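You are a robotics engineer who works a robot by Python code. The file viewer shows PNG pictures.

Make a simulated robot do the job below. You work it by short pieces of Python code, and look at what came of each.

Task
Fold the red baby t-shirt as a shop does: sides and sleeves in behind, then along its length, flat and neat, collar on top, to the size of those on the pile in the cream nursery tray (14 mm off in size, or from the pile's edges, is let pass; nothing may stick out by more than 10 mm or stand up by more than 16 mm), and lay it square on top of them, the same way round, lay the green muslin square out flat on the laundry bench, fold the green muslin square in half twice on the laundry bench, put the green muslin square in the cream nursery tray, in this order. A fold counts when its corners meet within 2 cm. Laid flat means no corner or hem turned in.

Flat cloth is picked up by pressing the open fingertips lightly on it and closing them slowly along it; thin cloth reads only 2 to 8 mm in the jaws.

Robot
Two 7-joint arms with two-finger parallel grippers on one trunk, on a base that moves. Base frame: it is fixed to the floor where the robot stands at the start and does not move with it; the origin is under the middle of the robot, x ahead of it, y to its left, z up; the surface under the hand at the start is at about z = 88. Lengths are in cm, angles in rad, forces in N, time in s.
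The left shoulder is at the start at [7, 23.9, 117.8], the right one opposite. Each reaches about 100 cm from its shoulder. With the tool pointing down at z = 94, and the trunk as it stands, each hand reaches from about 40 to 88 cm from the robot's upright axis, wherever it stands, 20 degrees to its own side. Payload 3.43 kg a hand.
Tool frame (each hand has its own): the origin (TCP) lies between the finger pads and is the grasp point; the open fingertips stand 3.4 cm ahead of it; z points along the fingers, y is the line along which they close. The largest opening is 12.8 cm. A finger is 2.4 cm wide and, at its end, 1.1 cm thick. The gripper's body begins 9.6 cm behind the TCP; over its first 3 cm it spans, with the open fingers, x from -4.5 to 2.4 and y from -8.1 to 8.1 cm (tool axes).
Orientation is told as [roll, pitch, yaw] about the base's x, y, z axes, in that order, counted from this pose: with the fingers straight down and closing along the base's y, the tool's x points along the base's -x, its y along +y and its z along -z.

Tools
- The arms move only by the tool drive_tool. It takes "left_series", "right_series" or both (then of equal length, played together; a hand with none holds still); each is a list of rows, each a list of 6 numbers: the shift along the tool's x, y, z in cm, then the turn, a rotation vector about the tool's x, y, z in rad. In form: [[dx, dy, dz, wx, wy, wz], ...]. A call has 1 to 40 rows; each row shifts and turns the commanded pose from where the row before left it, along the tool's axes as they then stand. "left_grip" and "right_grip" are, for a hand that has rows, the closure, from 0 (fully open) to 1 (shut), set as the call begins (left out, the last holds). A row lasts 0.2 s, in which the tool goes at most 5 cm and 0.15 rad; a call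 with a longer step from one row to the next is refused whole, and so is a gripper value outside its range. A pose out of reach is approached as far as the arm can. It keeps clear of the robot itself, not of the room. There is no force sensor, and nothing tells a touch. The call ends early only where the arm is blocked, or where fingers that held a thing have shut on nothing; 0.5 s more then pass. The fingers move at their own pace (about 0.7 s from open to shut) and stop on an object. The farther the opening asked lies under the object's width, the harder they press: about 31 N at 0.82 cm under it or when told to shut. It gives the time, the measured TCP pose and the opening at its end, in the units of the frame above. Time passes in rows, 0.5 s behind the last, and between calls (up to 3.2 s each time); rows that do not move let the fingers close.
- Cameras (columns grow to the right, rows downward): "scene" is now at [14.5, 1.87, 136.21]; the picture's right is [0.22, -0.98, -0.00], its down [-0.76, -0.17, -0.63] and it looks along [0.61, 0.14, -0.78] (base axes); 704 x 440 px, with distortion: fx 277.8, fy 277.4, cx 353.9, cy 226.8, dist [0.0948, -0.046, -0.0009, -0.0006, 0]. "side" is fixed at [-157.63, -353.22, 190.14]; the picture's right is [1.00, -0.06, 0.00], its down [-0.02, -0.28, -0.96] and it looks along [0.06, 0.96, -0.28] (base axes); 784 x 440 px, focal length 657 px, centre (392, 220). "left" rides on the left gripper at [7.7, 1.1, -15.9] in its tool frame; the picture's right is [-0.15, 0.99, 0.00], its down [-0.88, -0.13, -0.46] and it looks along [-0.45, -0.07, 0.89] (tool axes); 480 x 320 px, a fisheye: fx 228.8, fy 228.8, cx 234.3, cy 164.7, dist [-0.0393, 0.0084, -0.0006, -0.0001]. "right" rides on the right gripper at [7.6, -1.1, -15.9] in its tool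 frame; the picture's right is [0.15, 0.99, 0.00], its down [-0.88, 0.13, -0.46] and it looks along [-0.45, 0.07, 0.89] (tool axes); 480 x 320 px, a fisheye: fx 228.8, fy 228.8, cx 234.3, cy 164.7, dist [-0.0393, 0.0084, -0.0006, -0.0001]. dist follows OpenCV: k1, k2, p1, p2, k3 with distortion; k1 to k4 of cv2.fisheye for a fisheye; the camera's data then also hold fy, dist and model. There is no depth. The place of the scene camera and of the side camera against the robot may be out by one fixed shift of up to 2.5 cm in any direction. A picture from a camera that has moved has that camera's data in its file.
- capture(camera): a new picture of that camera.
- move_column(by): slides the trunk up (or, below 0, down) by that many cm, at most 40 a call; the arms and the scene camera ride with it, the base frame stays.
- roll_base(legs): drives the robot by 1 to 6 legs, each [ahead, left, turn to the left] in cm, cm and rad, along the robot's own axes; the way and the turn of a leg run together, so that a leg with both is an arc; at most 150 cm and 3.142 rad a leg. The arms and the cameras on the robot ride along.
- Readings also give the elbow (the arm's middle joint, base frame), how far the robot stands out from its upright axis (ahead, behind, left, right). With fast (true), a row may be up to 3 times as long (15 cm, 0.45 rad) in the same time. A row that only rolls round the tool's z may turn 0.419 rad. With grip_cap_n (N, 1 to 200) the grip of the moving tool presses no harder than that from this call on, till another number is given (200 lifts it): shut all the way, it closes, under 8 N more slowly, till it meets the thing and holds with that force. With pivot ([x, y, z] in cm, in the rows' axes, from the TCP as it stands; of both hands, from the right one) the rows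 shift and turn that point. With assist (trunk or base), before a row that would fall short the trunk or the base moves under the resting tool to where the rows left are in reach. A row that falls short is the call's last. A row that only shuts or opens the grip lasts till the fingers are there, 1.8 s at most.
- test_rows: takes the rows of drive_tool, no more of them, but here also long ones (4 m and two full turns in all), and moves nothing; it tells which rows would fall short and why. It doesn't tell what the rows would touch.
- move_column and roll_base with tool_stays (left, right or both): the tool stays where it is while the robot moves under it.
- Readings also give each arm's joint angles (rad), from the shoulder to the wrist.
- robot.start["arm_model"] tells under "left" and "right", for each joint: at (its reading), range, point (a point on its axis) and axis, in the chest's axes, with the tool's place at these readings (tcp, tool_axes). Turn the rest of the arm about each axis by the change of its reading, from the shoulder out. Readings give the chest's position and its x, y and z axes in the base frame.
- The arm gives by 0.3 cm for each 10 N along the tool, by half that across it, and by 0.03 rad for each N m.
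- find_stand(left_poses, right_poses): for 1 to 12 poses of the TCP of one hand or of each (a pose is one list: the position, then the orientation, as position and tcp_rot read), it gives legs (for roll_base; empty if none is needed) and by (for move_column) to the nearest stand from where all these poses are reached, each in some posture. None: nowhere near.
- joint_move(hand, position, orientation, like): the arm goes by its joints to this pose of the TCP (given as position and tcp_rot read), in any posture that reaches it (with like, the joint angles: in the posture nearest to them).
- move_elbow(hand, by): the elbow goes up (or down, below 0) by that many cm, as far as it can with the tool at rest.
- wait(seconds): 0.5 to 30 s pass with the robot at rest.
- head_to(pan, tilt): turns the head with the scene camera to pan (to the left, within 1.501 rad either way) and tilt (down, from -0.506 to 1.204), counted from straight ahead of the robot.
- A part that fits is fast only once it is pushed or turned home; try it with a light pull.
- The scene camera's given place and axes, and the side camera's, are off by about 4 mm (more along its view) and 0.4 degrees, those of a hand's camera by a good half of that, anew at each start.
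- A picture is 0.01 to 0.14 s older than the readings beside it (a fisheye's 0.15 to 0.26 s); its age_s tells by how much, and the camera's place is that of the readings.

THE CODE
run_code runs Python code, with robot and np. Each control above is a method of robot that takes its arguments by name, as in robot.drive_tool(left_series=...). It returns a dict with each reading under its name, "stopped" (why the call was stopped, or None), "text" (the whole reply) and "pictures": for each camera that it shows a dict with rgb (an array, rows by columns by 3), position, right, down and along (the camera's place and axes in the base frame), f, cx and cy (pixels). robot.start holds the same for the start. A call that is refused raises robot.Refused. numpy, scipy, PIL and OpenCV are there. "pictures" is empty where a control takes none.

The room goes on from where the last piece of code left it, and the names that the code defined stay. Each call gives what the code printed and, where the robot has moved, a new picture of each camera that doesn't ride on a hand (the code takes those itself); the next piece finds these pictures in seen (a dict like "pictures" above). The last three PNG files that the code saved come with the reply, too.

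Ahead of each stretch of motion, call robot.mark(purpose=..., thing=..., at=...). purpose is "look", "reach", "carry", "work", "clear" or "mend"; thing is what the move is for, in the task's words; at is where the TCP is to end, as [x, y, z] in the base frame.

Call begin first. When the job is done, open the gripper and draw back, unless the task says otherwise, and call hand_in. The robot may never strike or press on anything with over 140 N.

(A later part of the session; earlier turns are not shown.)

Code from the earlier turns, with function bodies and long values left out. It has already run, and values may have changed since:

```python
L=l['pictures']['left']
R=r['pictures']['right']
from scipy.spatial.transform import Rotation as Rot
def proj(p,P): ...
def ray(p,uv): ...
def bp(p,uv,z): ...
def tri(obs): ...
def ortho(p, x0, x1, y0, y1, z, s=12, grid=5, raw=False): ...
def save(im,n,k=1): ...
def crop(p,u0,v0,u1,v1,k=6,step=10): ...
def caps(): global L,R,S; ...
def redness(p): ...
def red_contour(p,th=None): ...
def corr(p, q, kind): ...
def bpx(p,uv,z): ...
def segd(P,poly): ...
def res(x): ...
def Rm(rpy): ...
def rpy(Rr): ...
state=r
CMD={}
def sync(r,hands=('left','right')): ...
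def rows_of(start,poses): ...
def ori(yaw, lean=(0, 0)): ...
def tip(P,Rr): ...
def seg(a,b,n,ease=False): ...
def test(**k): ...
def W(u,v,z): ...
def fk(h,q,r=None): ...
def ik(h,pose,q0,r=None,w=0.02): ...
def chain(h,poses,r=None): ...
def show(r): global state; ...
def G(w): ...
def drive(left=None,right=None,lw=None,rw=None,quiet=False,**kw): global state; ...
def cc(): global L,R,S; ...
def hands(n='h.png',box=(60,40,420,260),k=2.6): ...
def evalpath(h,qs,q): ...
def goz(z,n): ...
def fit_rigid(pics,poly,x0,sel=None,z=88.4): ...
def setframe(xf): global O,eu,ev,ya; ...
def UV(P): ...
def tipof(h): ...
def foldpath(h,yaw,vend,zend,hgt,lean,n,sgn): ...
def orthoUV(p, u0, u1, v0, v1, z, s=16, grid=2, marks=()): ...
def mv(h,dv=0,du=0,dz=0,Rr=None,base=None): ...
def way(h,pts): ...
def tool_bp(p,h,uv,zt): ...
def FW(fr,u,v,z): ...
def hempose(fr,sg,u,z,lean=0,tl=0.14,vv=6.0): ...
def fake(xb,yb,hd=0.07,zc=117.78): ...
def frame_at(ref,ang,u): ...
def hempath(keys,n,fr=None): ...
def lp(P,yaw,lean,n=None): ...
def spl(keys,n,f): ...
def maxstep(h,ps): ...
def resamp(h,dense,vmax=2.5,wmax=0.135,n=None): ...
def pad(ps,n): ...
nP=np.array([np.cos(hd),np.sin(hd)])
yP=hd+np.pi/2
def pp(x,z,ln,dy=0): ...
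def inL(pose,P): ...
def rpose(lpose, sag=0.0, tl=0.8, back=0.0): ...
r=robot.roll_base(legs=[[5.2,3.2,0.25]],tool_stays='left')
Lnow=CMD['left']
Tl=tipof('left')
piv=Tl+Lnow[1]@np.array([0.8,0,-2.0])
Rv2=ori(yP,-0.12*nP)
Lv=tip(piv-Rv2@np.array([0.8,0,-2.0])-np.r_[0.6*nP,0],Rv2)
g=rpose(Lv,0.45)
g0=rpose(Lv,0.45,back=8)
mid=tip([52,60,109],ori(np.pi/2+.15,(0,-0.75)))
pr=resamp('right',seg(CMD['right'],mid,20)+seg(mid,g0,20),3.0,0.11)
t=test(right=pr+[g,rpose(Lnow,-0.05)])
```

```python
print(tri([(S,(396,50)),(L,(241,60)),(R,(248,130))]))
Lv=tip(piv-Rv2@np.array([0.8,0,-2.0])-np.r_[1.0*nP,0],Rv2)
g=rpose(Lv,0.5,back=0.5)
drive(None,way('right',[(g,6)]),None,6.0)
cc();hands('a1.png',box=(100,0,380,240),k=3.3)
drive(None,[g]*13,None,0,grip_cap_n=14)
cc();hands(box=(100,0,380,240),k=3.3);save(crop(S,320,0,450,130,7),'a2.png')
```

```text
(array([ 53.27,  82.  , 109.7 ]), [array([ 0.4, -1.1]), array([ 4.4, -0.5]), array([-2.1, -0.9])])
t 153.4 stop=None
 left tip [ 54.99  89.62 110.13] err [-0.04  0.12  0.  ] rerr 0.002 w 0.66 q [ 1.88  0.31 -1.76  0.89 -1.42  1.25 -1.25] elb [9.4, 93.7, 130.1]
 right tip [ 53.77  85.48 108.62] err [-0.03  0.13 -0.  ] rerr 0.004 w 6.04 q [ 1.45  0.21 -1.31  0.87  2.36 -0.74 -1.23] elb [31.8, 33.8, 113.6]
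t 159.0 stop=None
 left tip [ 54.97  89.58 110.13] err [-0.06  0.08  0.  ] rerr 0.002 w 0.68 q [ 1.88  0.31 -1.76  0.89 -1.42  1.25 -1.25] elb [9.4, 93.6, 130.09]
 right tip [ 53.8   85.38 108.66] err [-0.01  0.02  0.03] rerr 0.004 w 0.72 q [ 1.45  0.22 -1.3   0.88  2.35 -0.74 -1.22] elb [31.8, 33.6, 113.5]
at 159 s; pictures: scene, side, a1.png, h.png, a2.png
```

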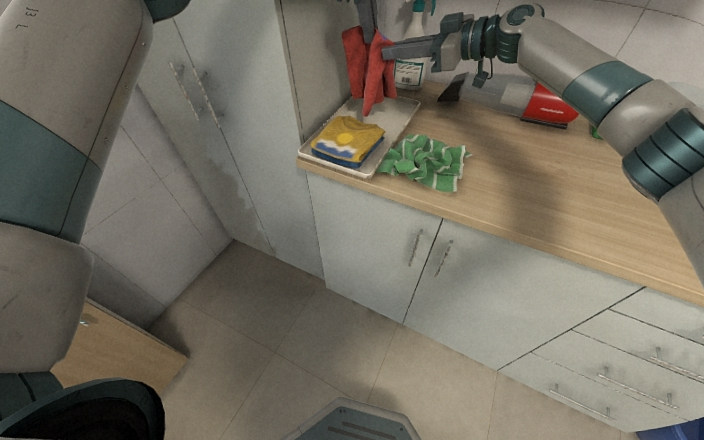

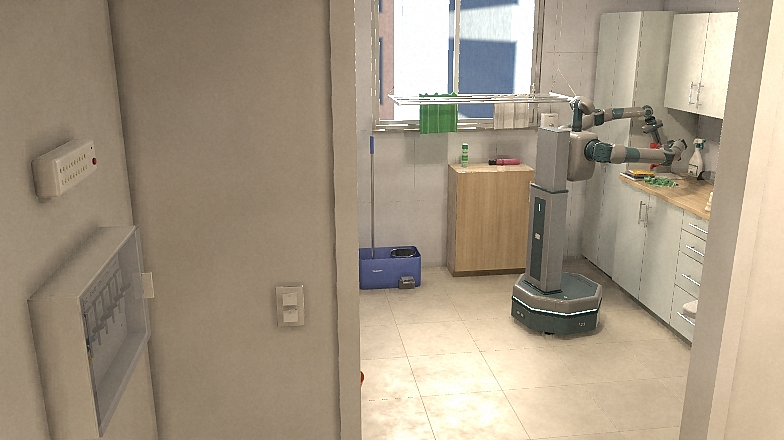

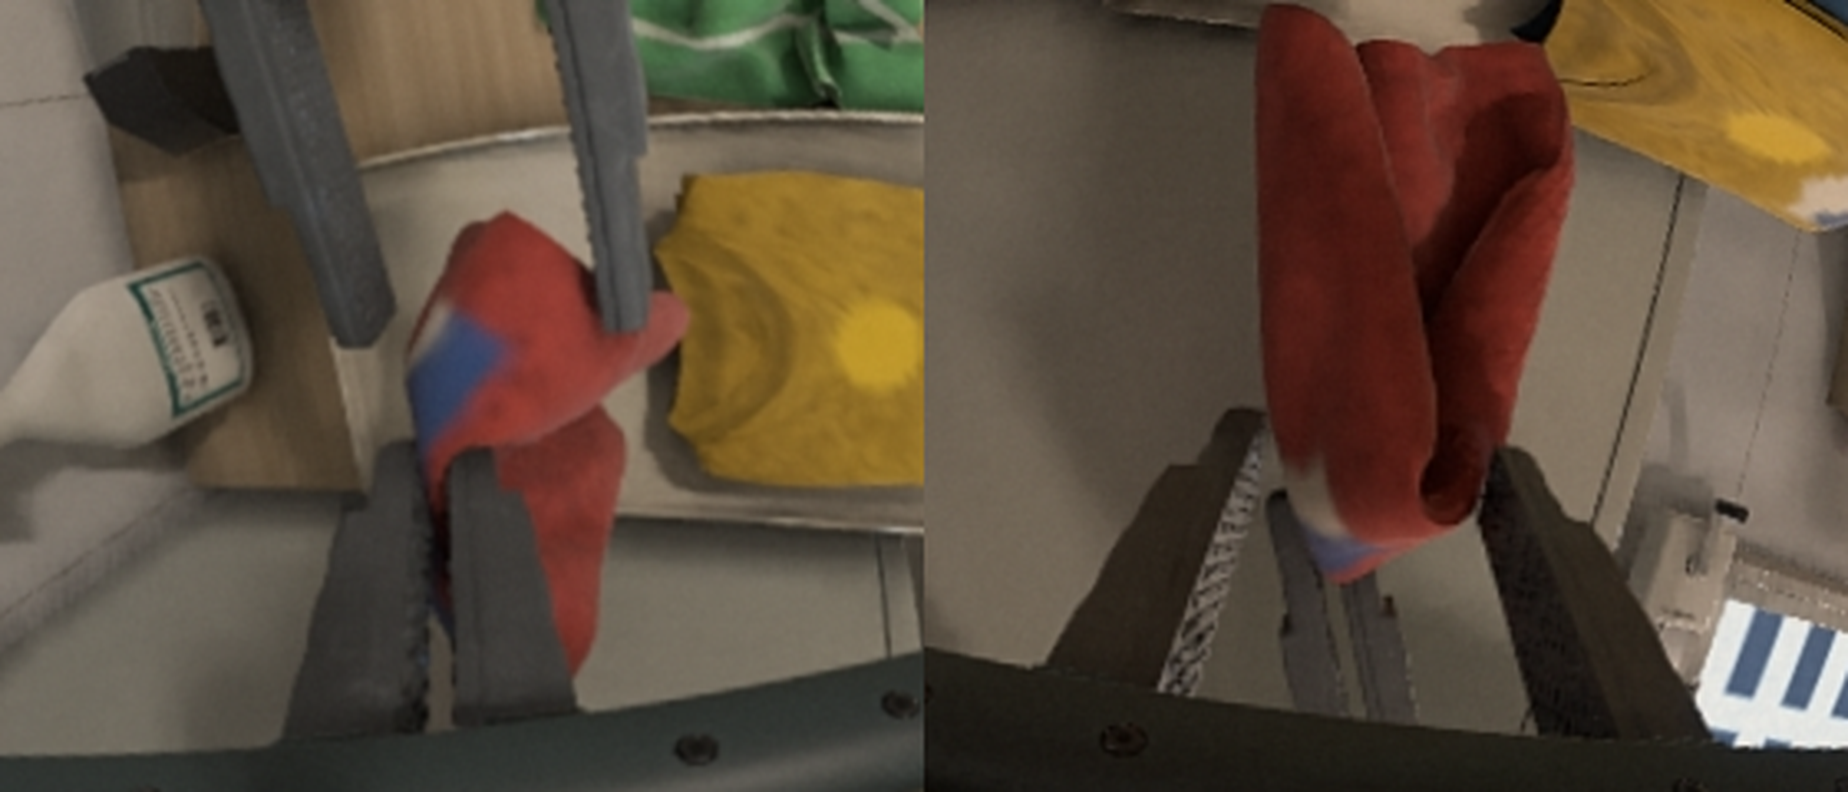

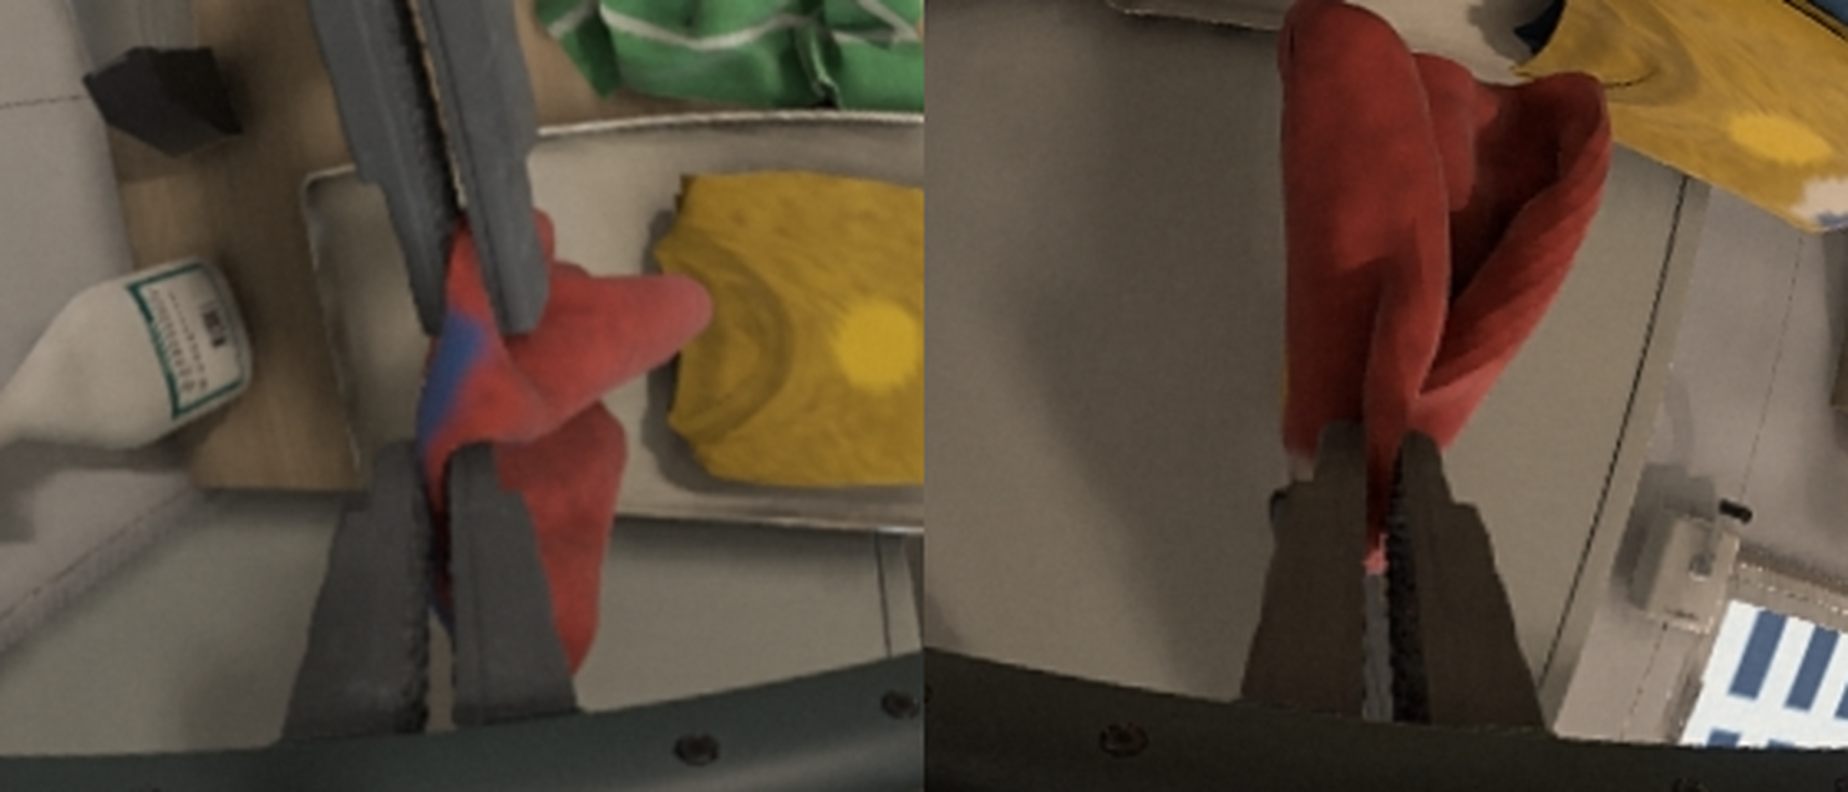

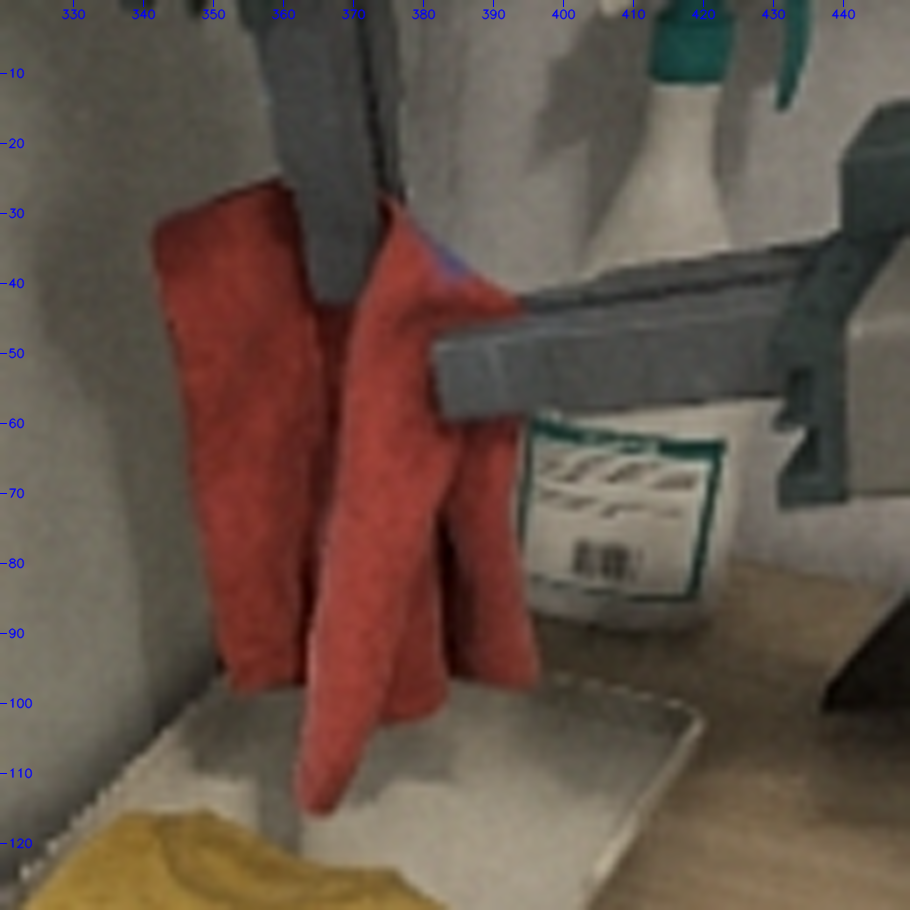

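```python
Ln=pp(54.5,110.2,0.38)
pr=resamp('right',seg(CMD['right'],rpose(Ln,0.25,back=0.5),10)+seg(rpose(Ln,0.25,back=0.5),rpose(Ln,0.0,back=0.5),10),1,0.07)
pl=seg(CMD['left'],Ln,len(pr))
print(len(pr));t=test(left=pl,right=pr)
if 'every row' in t['text']:
    drive(pl,pr)
    cc();hands(box=(100,0,380,240),k=3.3);save(crop(S,320,0,450,130,7),'a2.png')
```

```text
9
every row is in reach
t 161.4 stop=None
 left tip [ 54.52  89.52 110.26] err [0.02 0.04 0.06] rerr 0.007 w 0.66 q [ 1.88  0.26 -1.75  0.77 -1.38  1.34 -1.33] elb [10.6, 91.7, 130.1]
 right tip [ 54.5   84.31 110.72] err [-0.07  0.08 -0.07] rerr 0.005 w 0.70 q [ 1.8   0.17 -1.75  0.99  2.02 -0.73 -0.75] elb [30.6, 35.4, 127.4]
at 163 s; pictures: scene, side, h.png, a2.png
```

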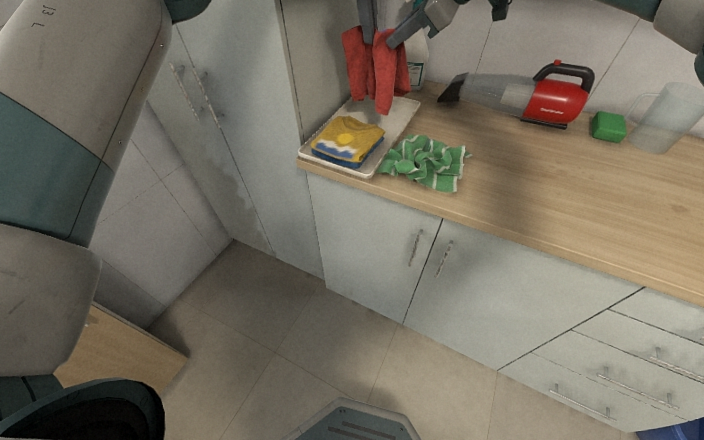

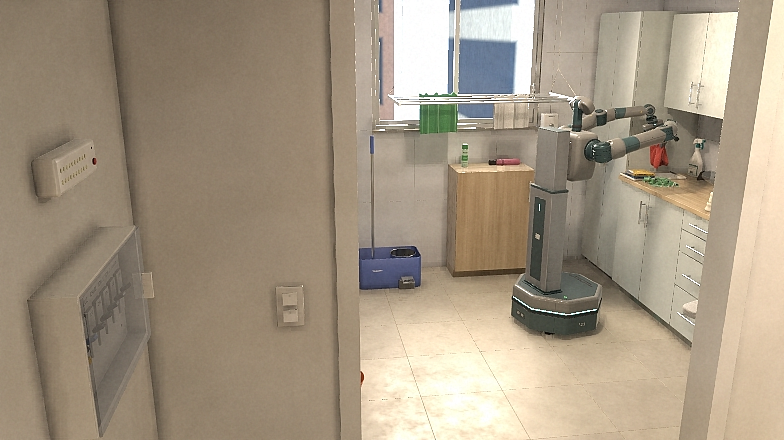

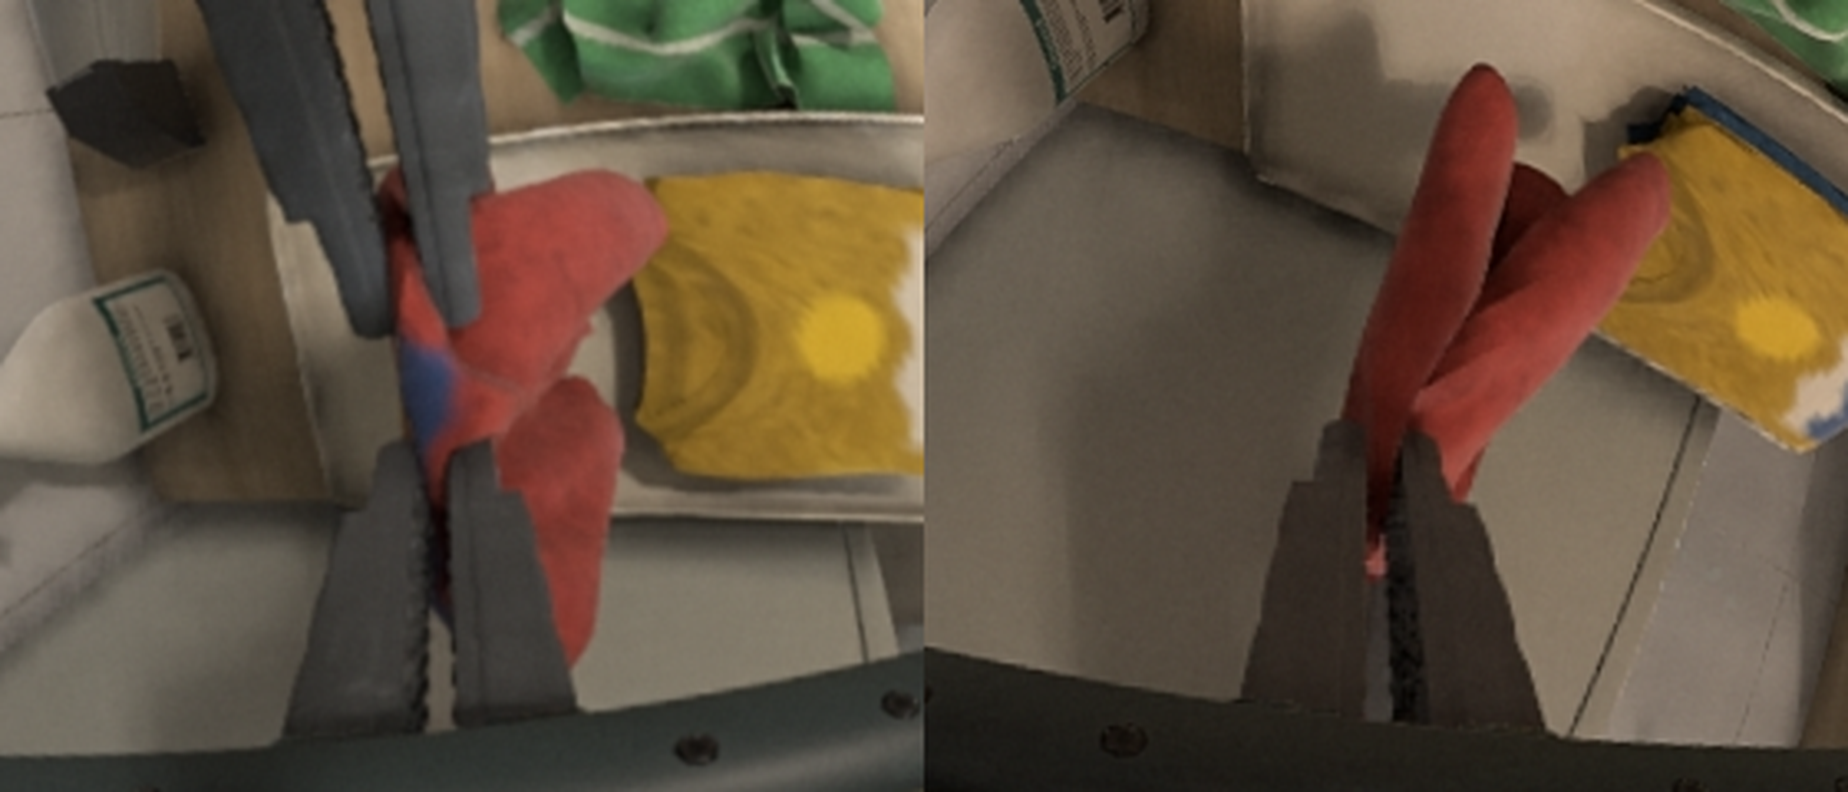

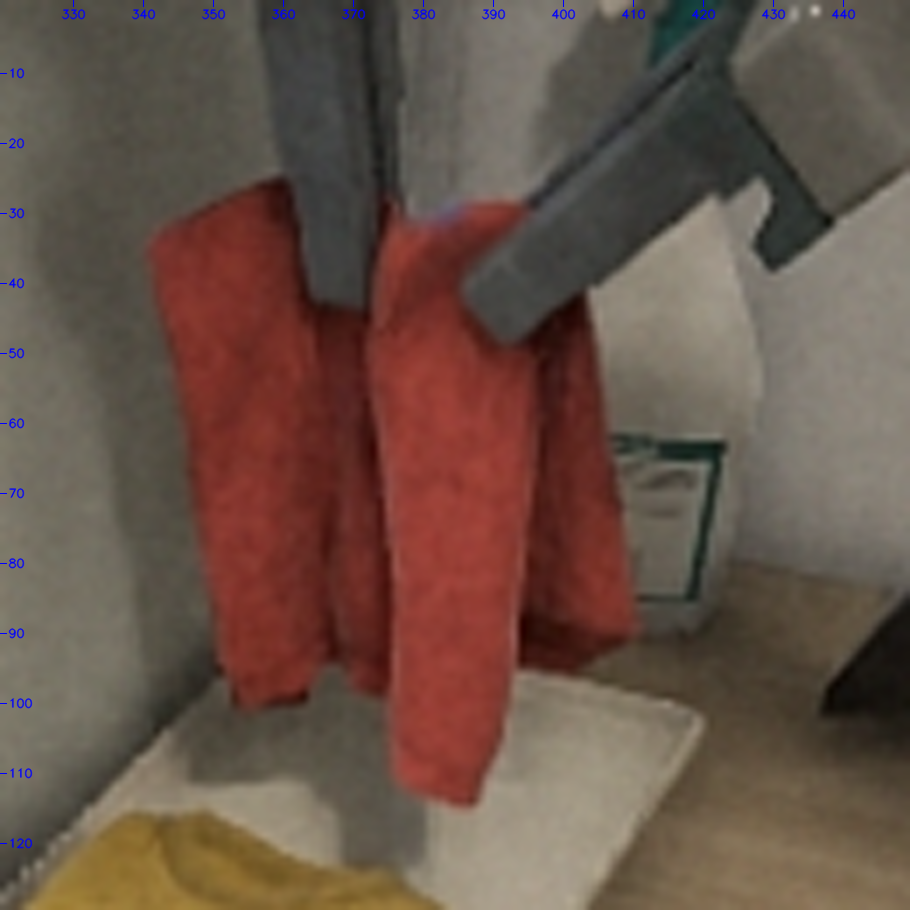

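```python
keys=[(54.5,110.2,0.38,0),(55.2,107.3,0.42,-1.0),(51.5,103.5,0.56,-0.9),(46.3,99.5,0.78,0.0),(41,96.2,0.97,0.5),(36.6,94.4,1.05,0.1)]
dense=spl(keys,150,lambda p:pp(*p))
pl=resamp('left',dense,1.0,0.07);pr=[rpose(p,-0.04,back=0.5) for p in pl]
print(len(pl),maxstep('right',pr));t=test(left=pl,right=pr)
if 'every row' in t['text']:
    robot.mark(purpose="carry",thing="red baby t-shirt",at=[float(v) for v in pl[-1][0]])
    drive(pl,pr)
    cc();hands(box=(100,0,380,240),k=3.3);save(crop(S,290,90,410,185,9),'a2.png')
    save(np.hstack([ortho(p,28,58,76,106,93.8,20,grid=2) for p in (L,S,R)]),'o1.png')
```

```text
29 (np.float64(0.98), np.float64(0.04))
every row is in reach
t 169.2 stop=None
 left tip [36.51 88.57 94.44] err [-0.09  0.07  0.04] rerr 0.008 w 0.66 q [ 1.52  0.94 -1.82  2.17 -2.85  0.95 -0.1 ] elb [-9.4, 111.4, 116.1]
 right tip [36.16 83.29 94.87] err [-0.03  0.09  0.06] rerr 0.006 w 0.68 q [ 1.56  0.21 -1.94  1.92  0.1  -1.08  0.58] elb [31.9, 33.9, 116.5]
at 170 s; pictures: scene, side, h.png, a2.png, o1.png
```

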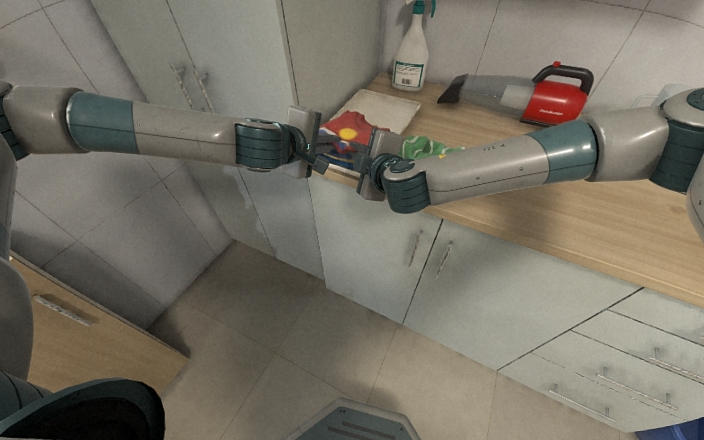

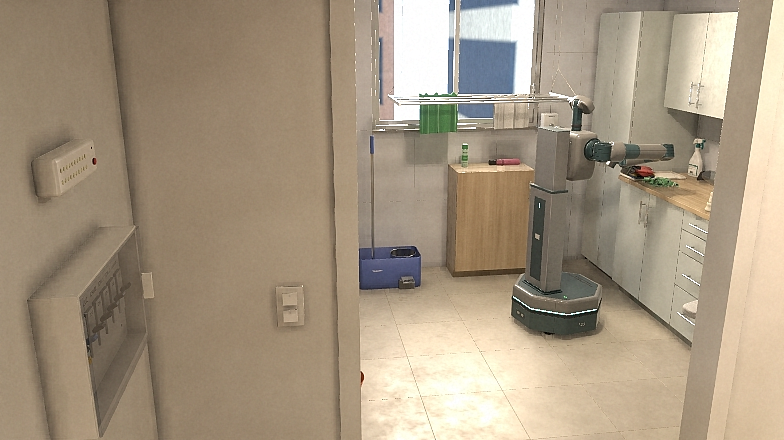

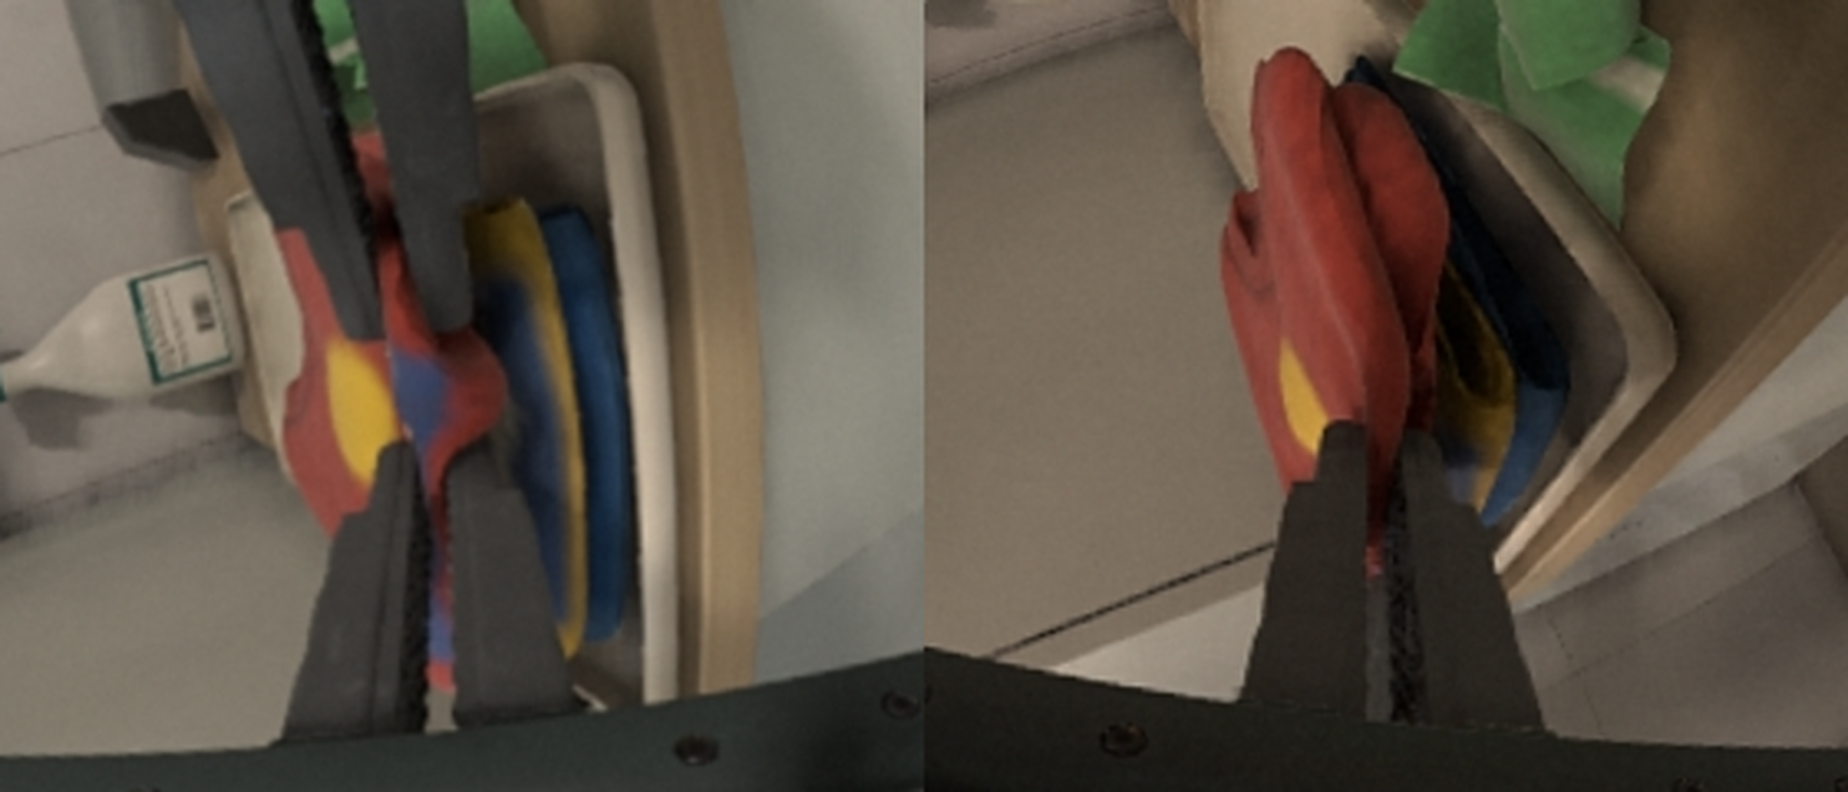

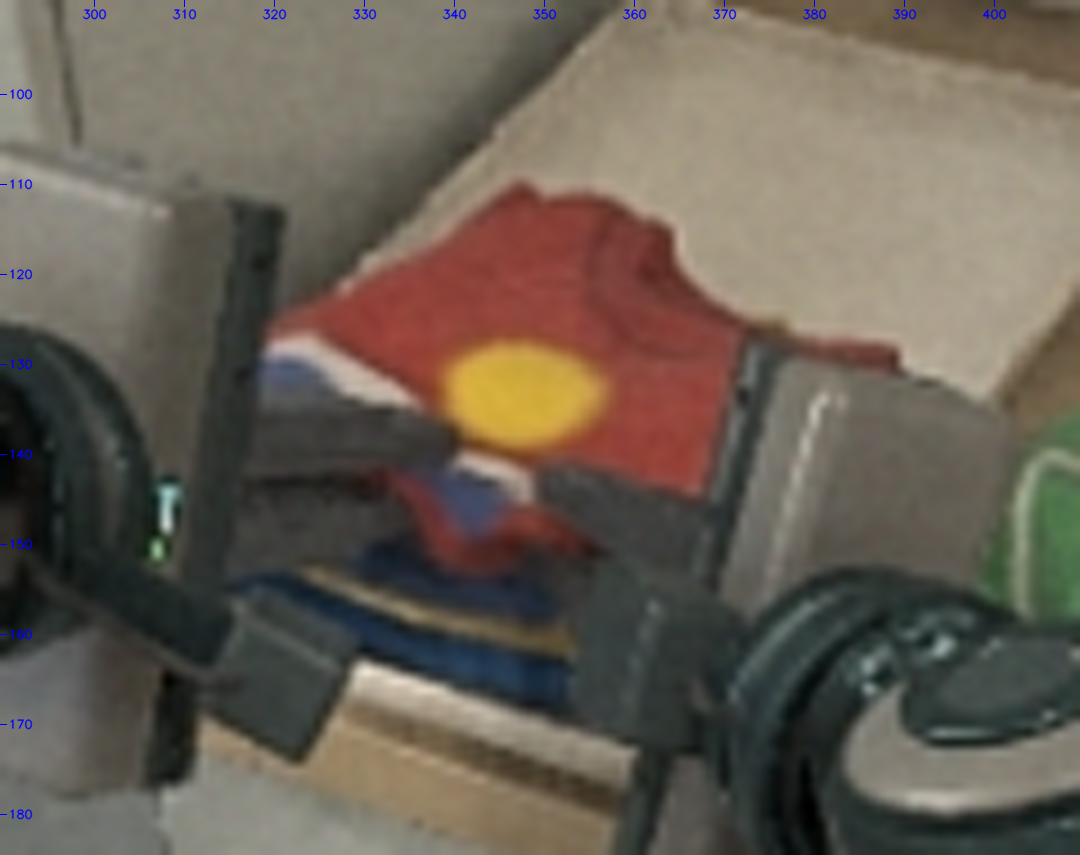

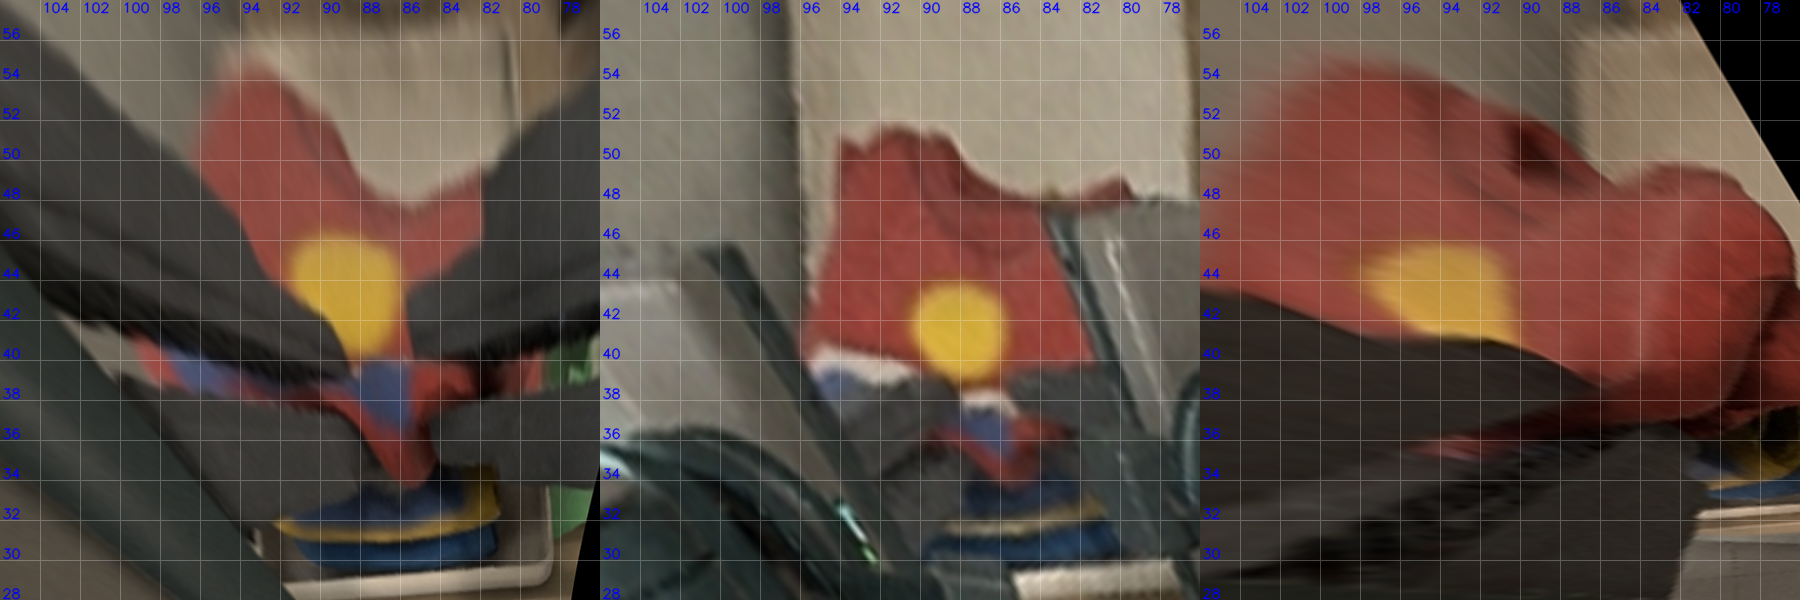

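```python
def ptilt(x,z,ln,dy,tl,yaw=0):
    b=pp(x,z,ln,dy);T=b[0]+3.4*b[1][:,2]
    return tip(T,Rot.from_rotvec([0,0,yaw]).as_matrix()@b[1]@Rot.from_rotvec([0,-tl,0]).as_matrix())
robot.mark(purpose="mend",thing="red baby t-shirt",at=[float(v) for v in ptilt(35.3,94.1,1.05,5.3,0.25)[0]])
a=pp(34.3,94.4,1.05,0.5)
pl=seg(CMD['left'],a,4);pr=[rpose(p,-0.04,back=0.5) for p in pl]
b=ptilt(35.3,94.1,1.05,5.5,0.25)
t=test(left=pl+seg(a,b,8),right=pad(pr,12))
if 'every row' in t['text']:
    drive(pl,pr,quiet=True)
    drive([a]*2+seg(a,b,9),None,3.0)
    cc();hands(box=(100,0,380,240),k=3.3);save(crop(S,280,90,400,185,9),'a2.png')
```

```text
every row is in reach
t 176.3 stop=None
 left tip [35.19 93.77 94.11] err [-0.11 -0.01  0.05] rerr 0.022 w 2.95 q [ 1.3   0.94 -1.54  2.18 -2.86  1.27 -0.23] elb [-10.0, 111.0, 110.4]
 right tip [33.83 83.47 94.83] err [-0.06  0.01  0.02] rerr 0.007 w 0.68 q [ 1.56  0.18 -1.94  1.96  0.11 -1.15  0.6 ] elb [31.7, 35.0, 116.4]
at 176 s; pictures: scene, side, h.png, a2.png
```

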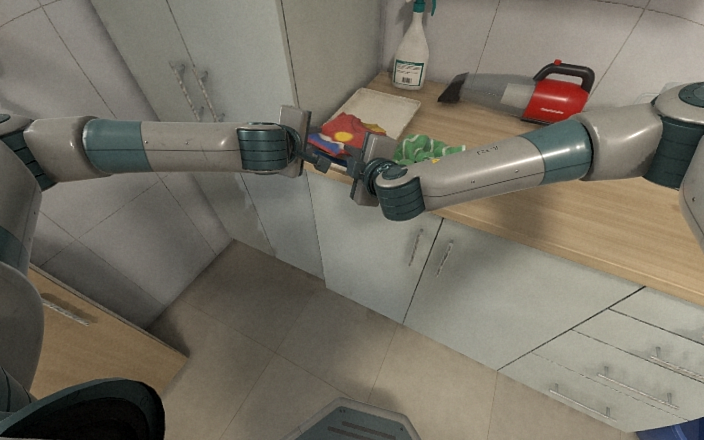

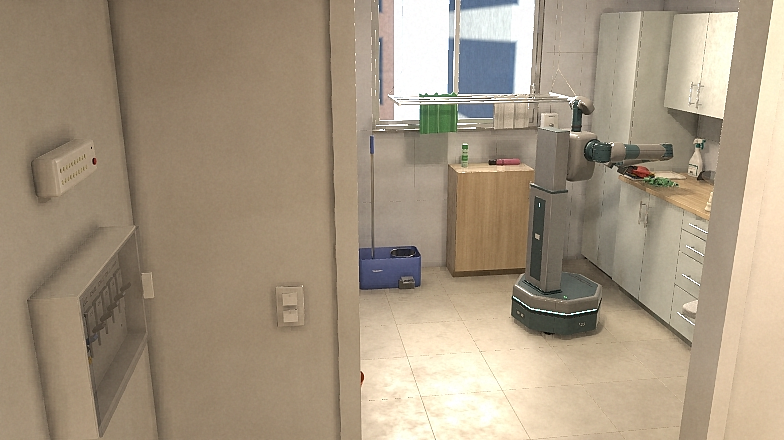

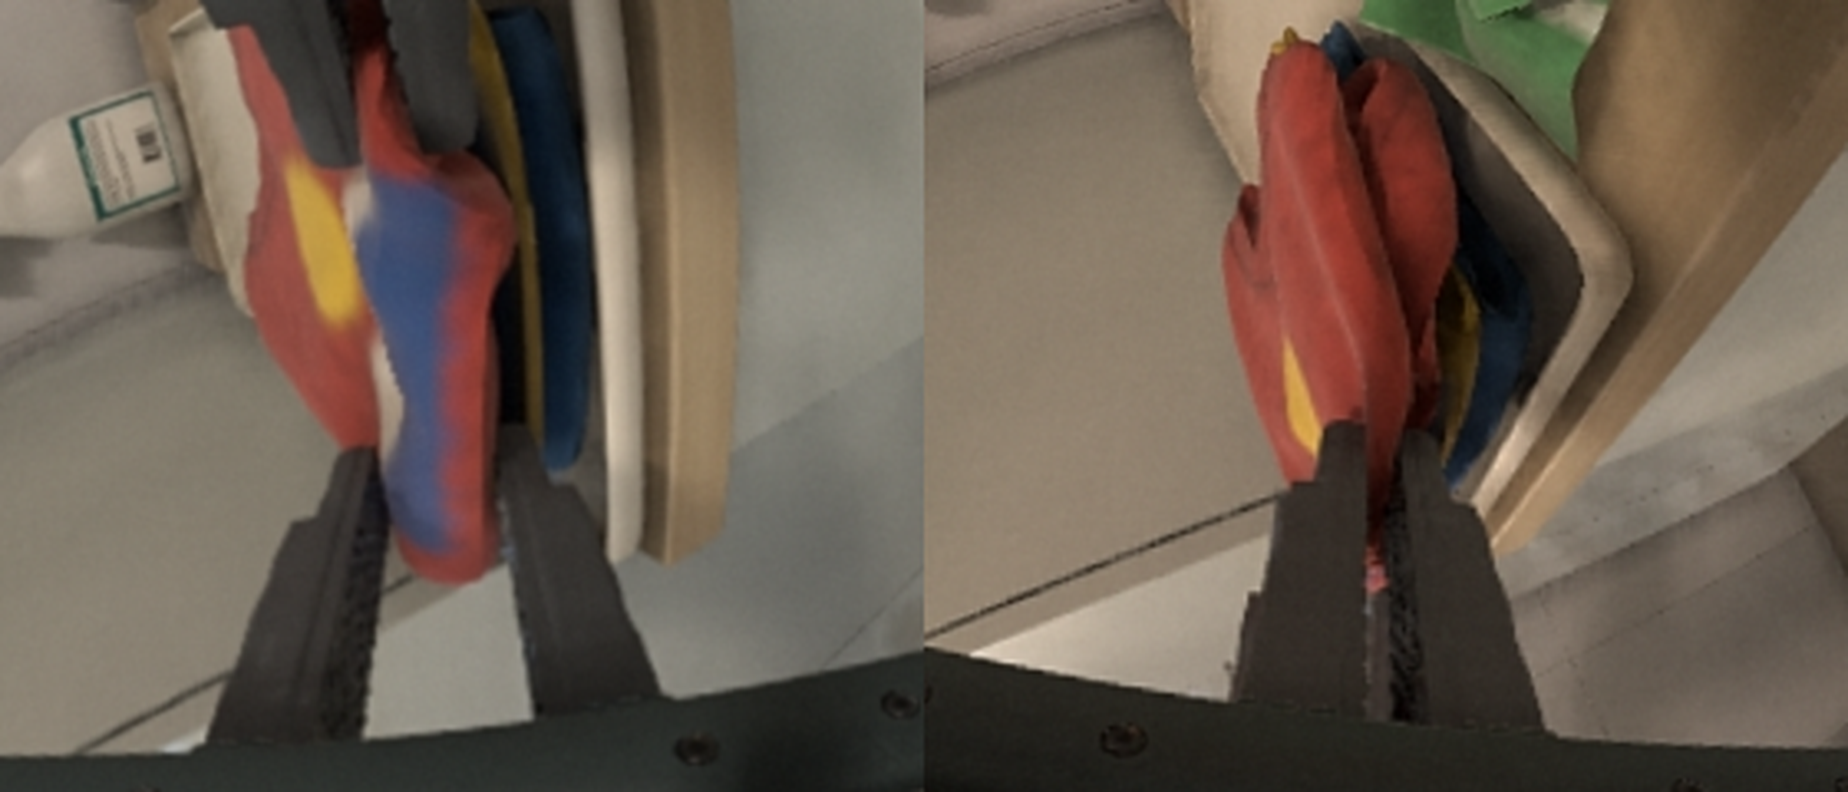

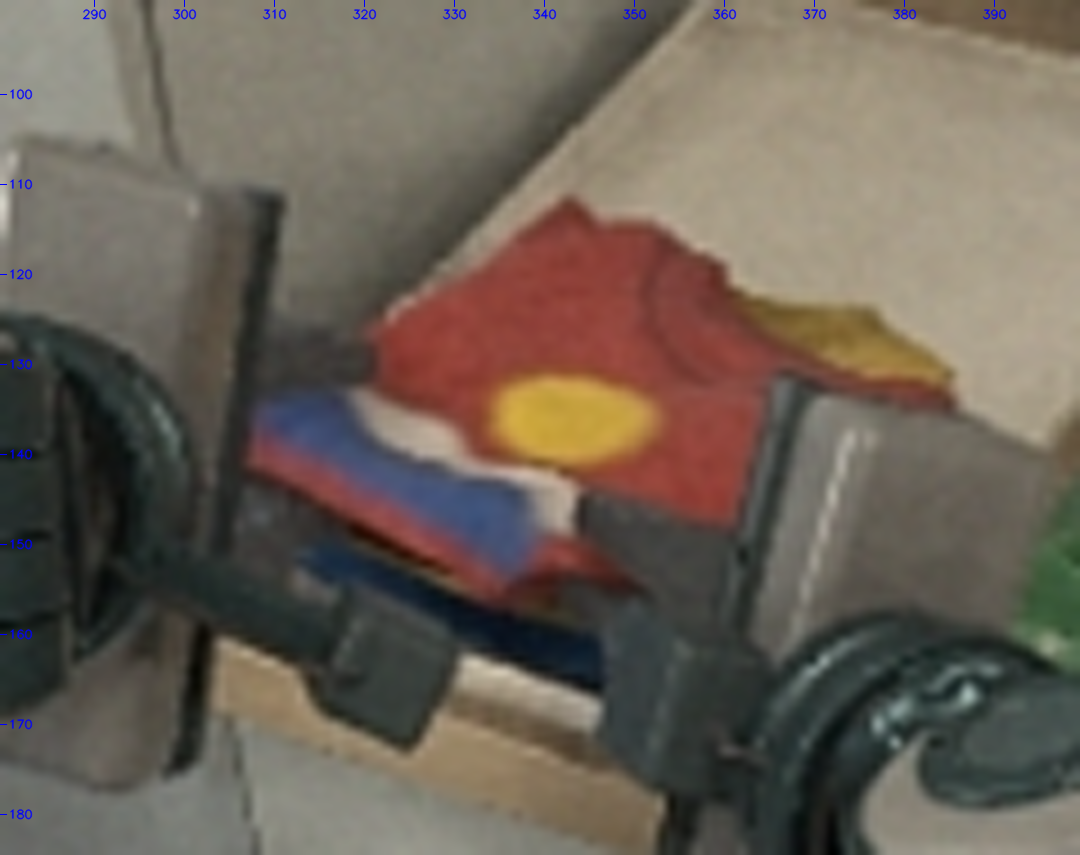

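```python
def jawplane(p,h,uv):
    P,Rr=np.array(state[h+'_position']),Rm(state[h+'_tcp_rot'])
    d=ray(p,uv)@Rr;c=(p['position']-P)@Rr
    return d,c
print('corner',tri([(L,(233,175)),(S,(306,138))]))
drive([b]*9,None,0,None,grip_cap_n=14)
drive(None,[CMD['right']]*3,None,3.2)
cc();hands(box=(100,0,380,240),k=3.3);save(crop(S,280,90,400,185,9),'a2.png')
```

```text
corner (array([30.45, 92.3 , 96.83]), [array([1. , 0.9]), array([ 0.3, -0.2])])
t 179.4 stop=None
 left tip [35.24 93.8  94.04] err [-0.06  0.   -0.03] rerr 0.016 w 0.79 q [ 1.29  0.94 -1.53  2.18 -2.87  1.28 -0.23] elb [-9.9, 110.9, 110.3]
 right tip [33.83 83.48 94.83] err [-0.06  0.02  0.02] rerr 0.007 w 0.68 q [ 1.56  0.18 -1.94  1.96  0.11 -1.15  0.6 ] elb [31.7, 35.0, 116.4]
t 180.4 stop=None
 left tip [35.24 93.81 94.04] err [-0.06  0.01 -0.03] rerr 0.016 w 0.79 q [ 1.29  0.94 -1.53  2.18 -2.87  1.28 -0.23] elb [-9.9, 110.9, 110.3]
 right tip [33.87 83.46 94.91] err [-0.02  0.    0.11] rerr 0.007 w 3.18 q [ 1.57  0.18 -1.94  1.96  0.11 -1.14  0.6 ] elb [31.71, 35.0, 116.5]
at 180 s; pictures: scene, side, h.png, a2.png
```

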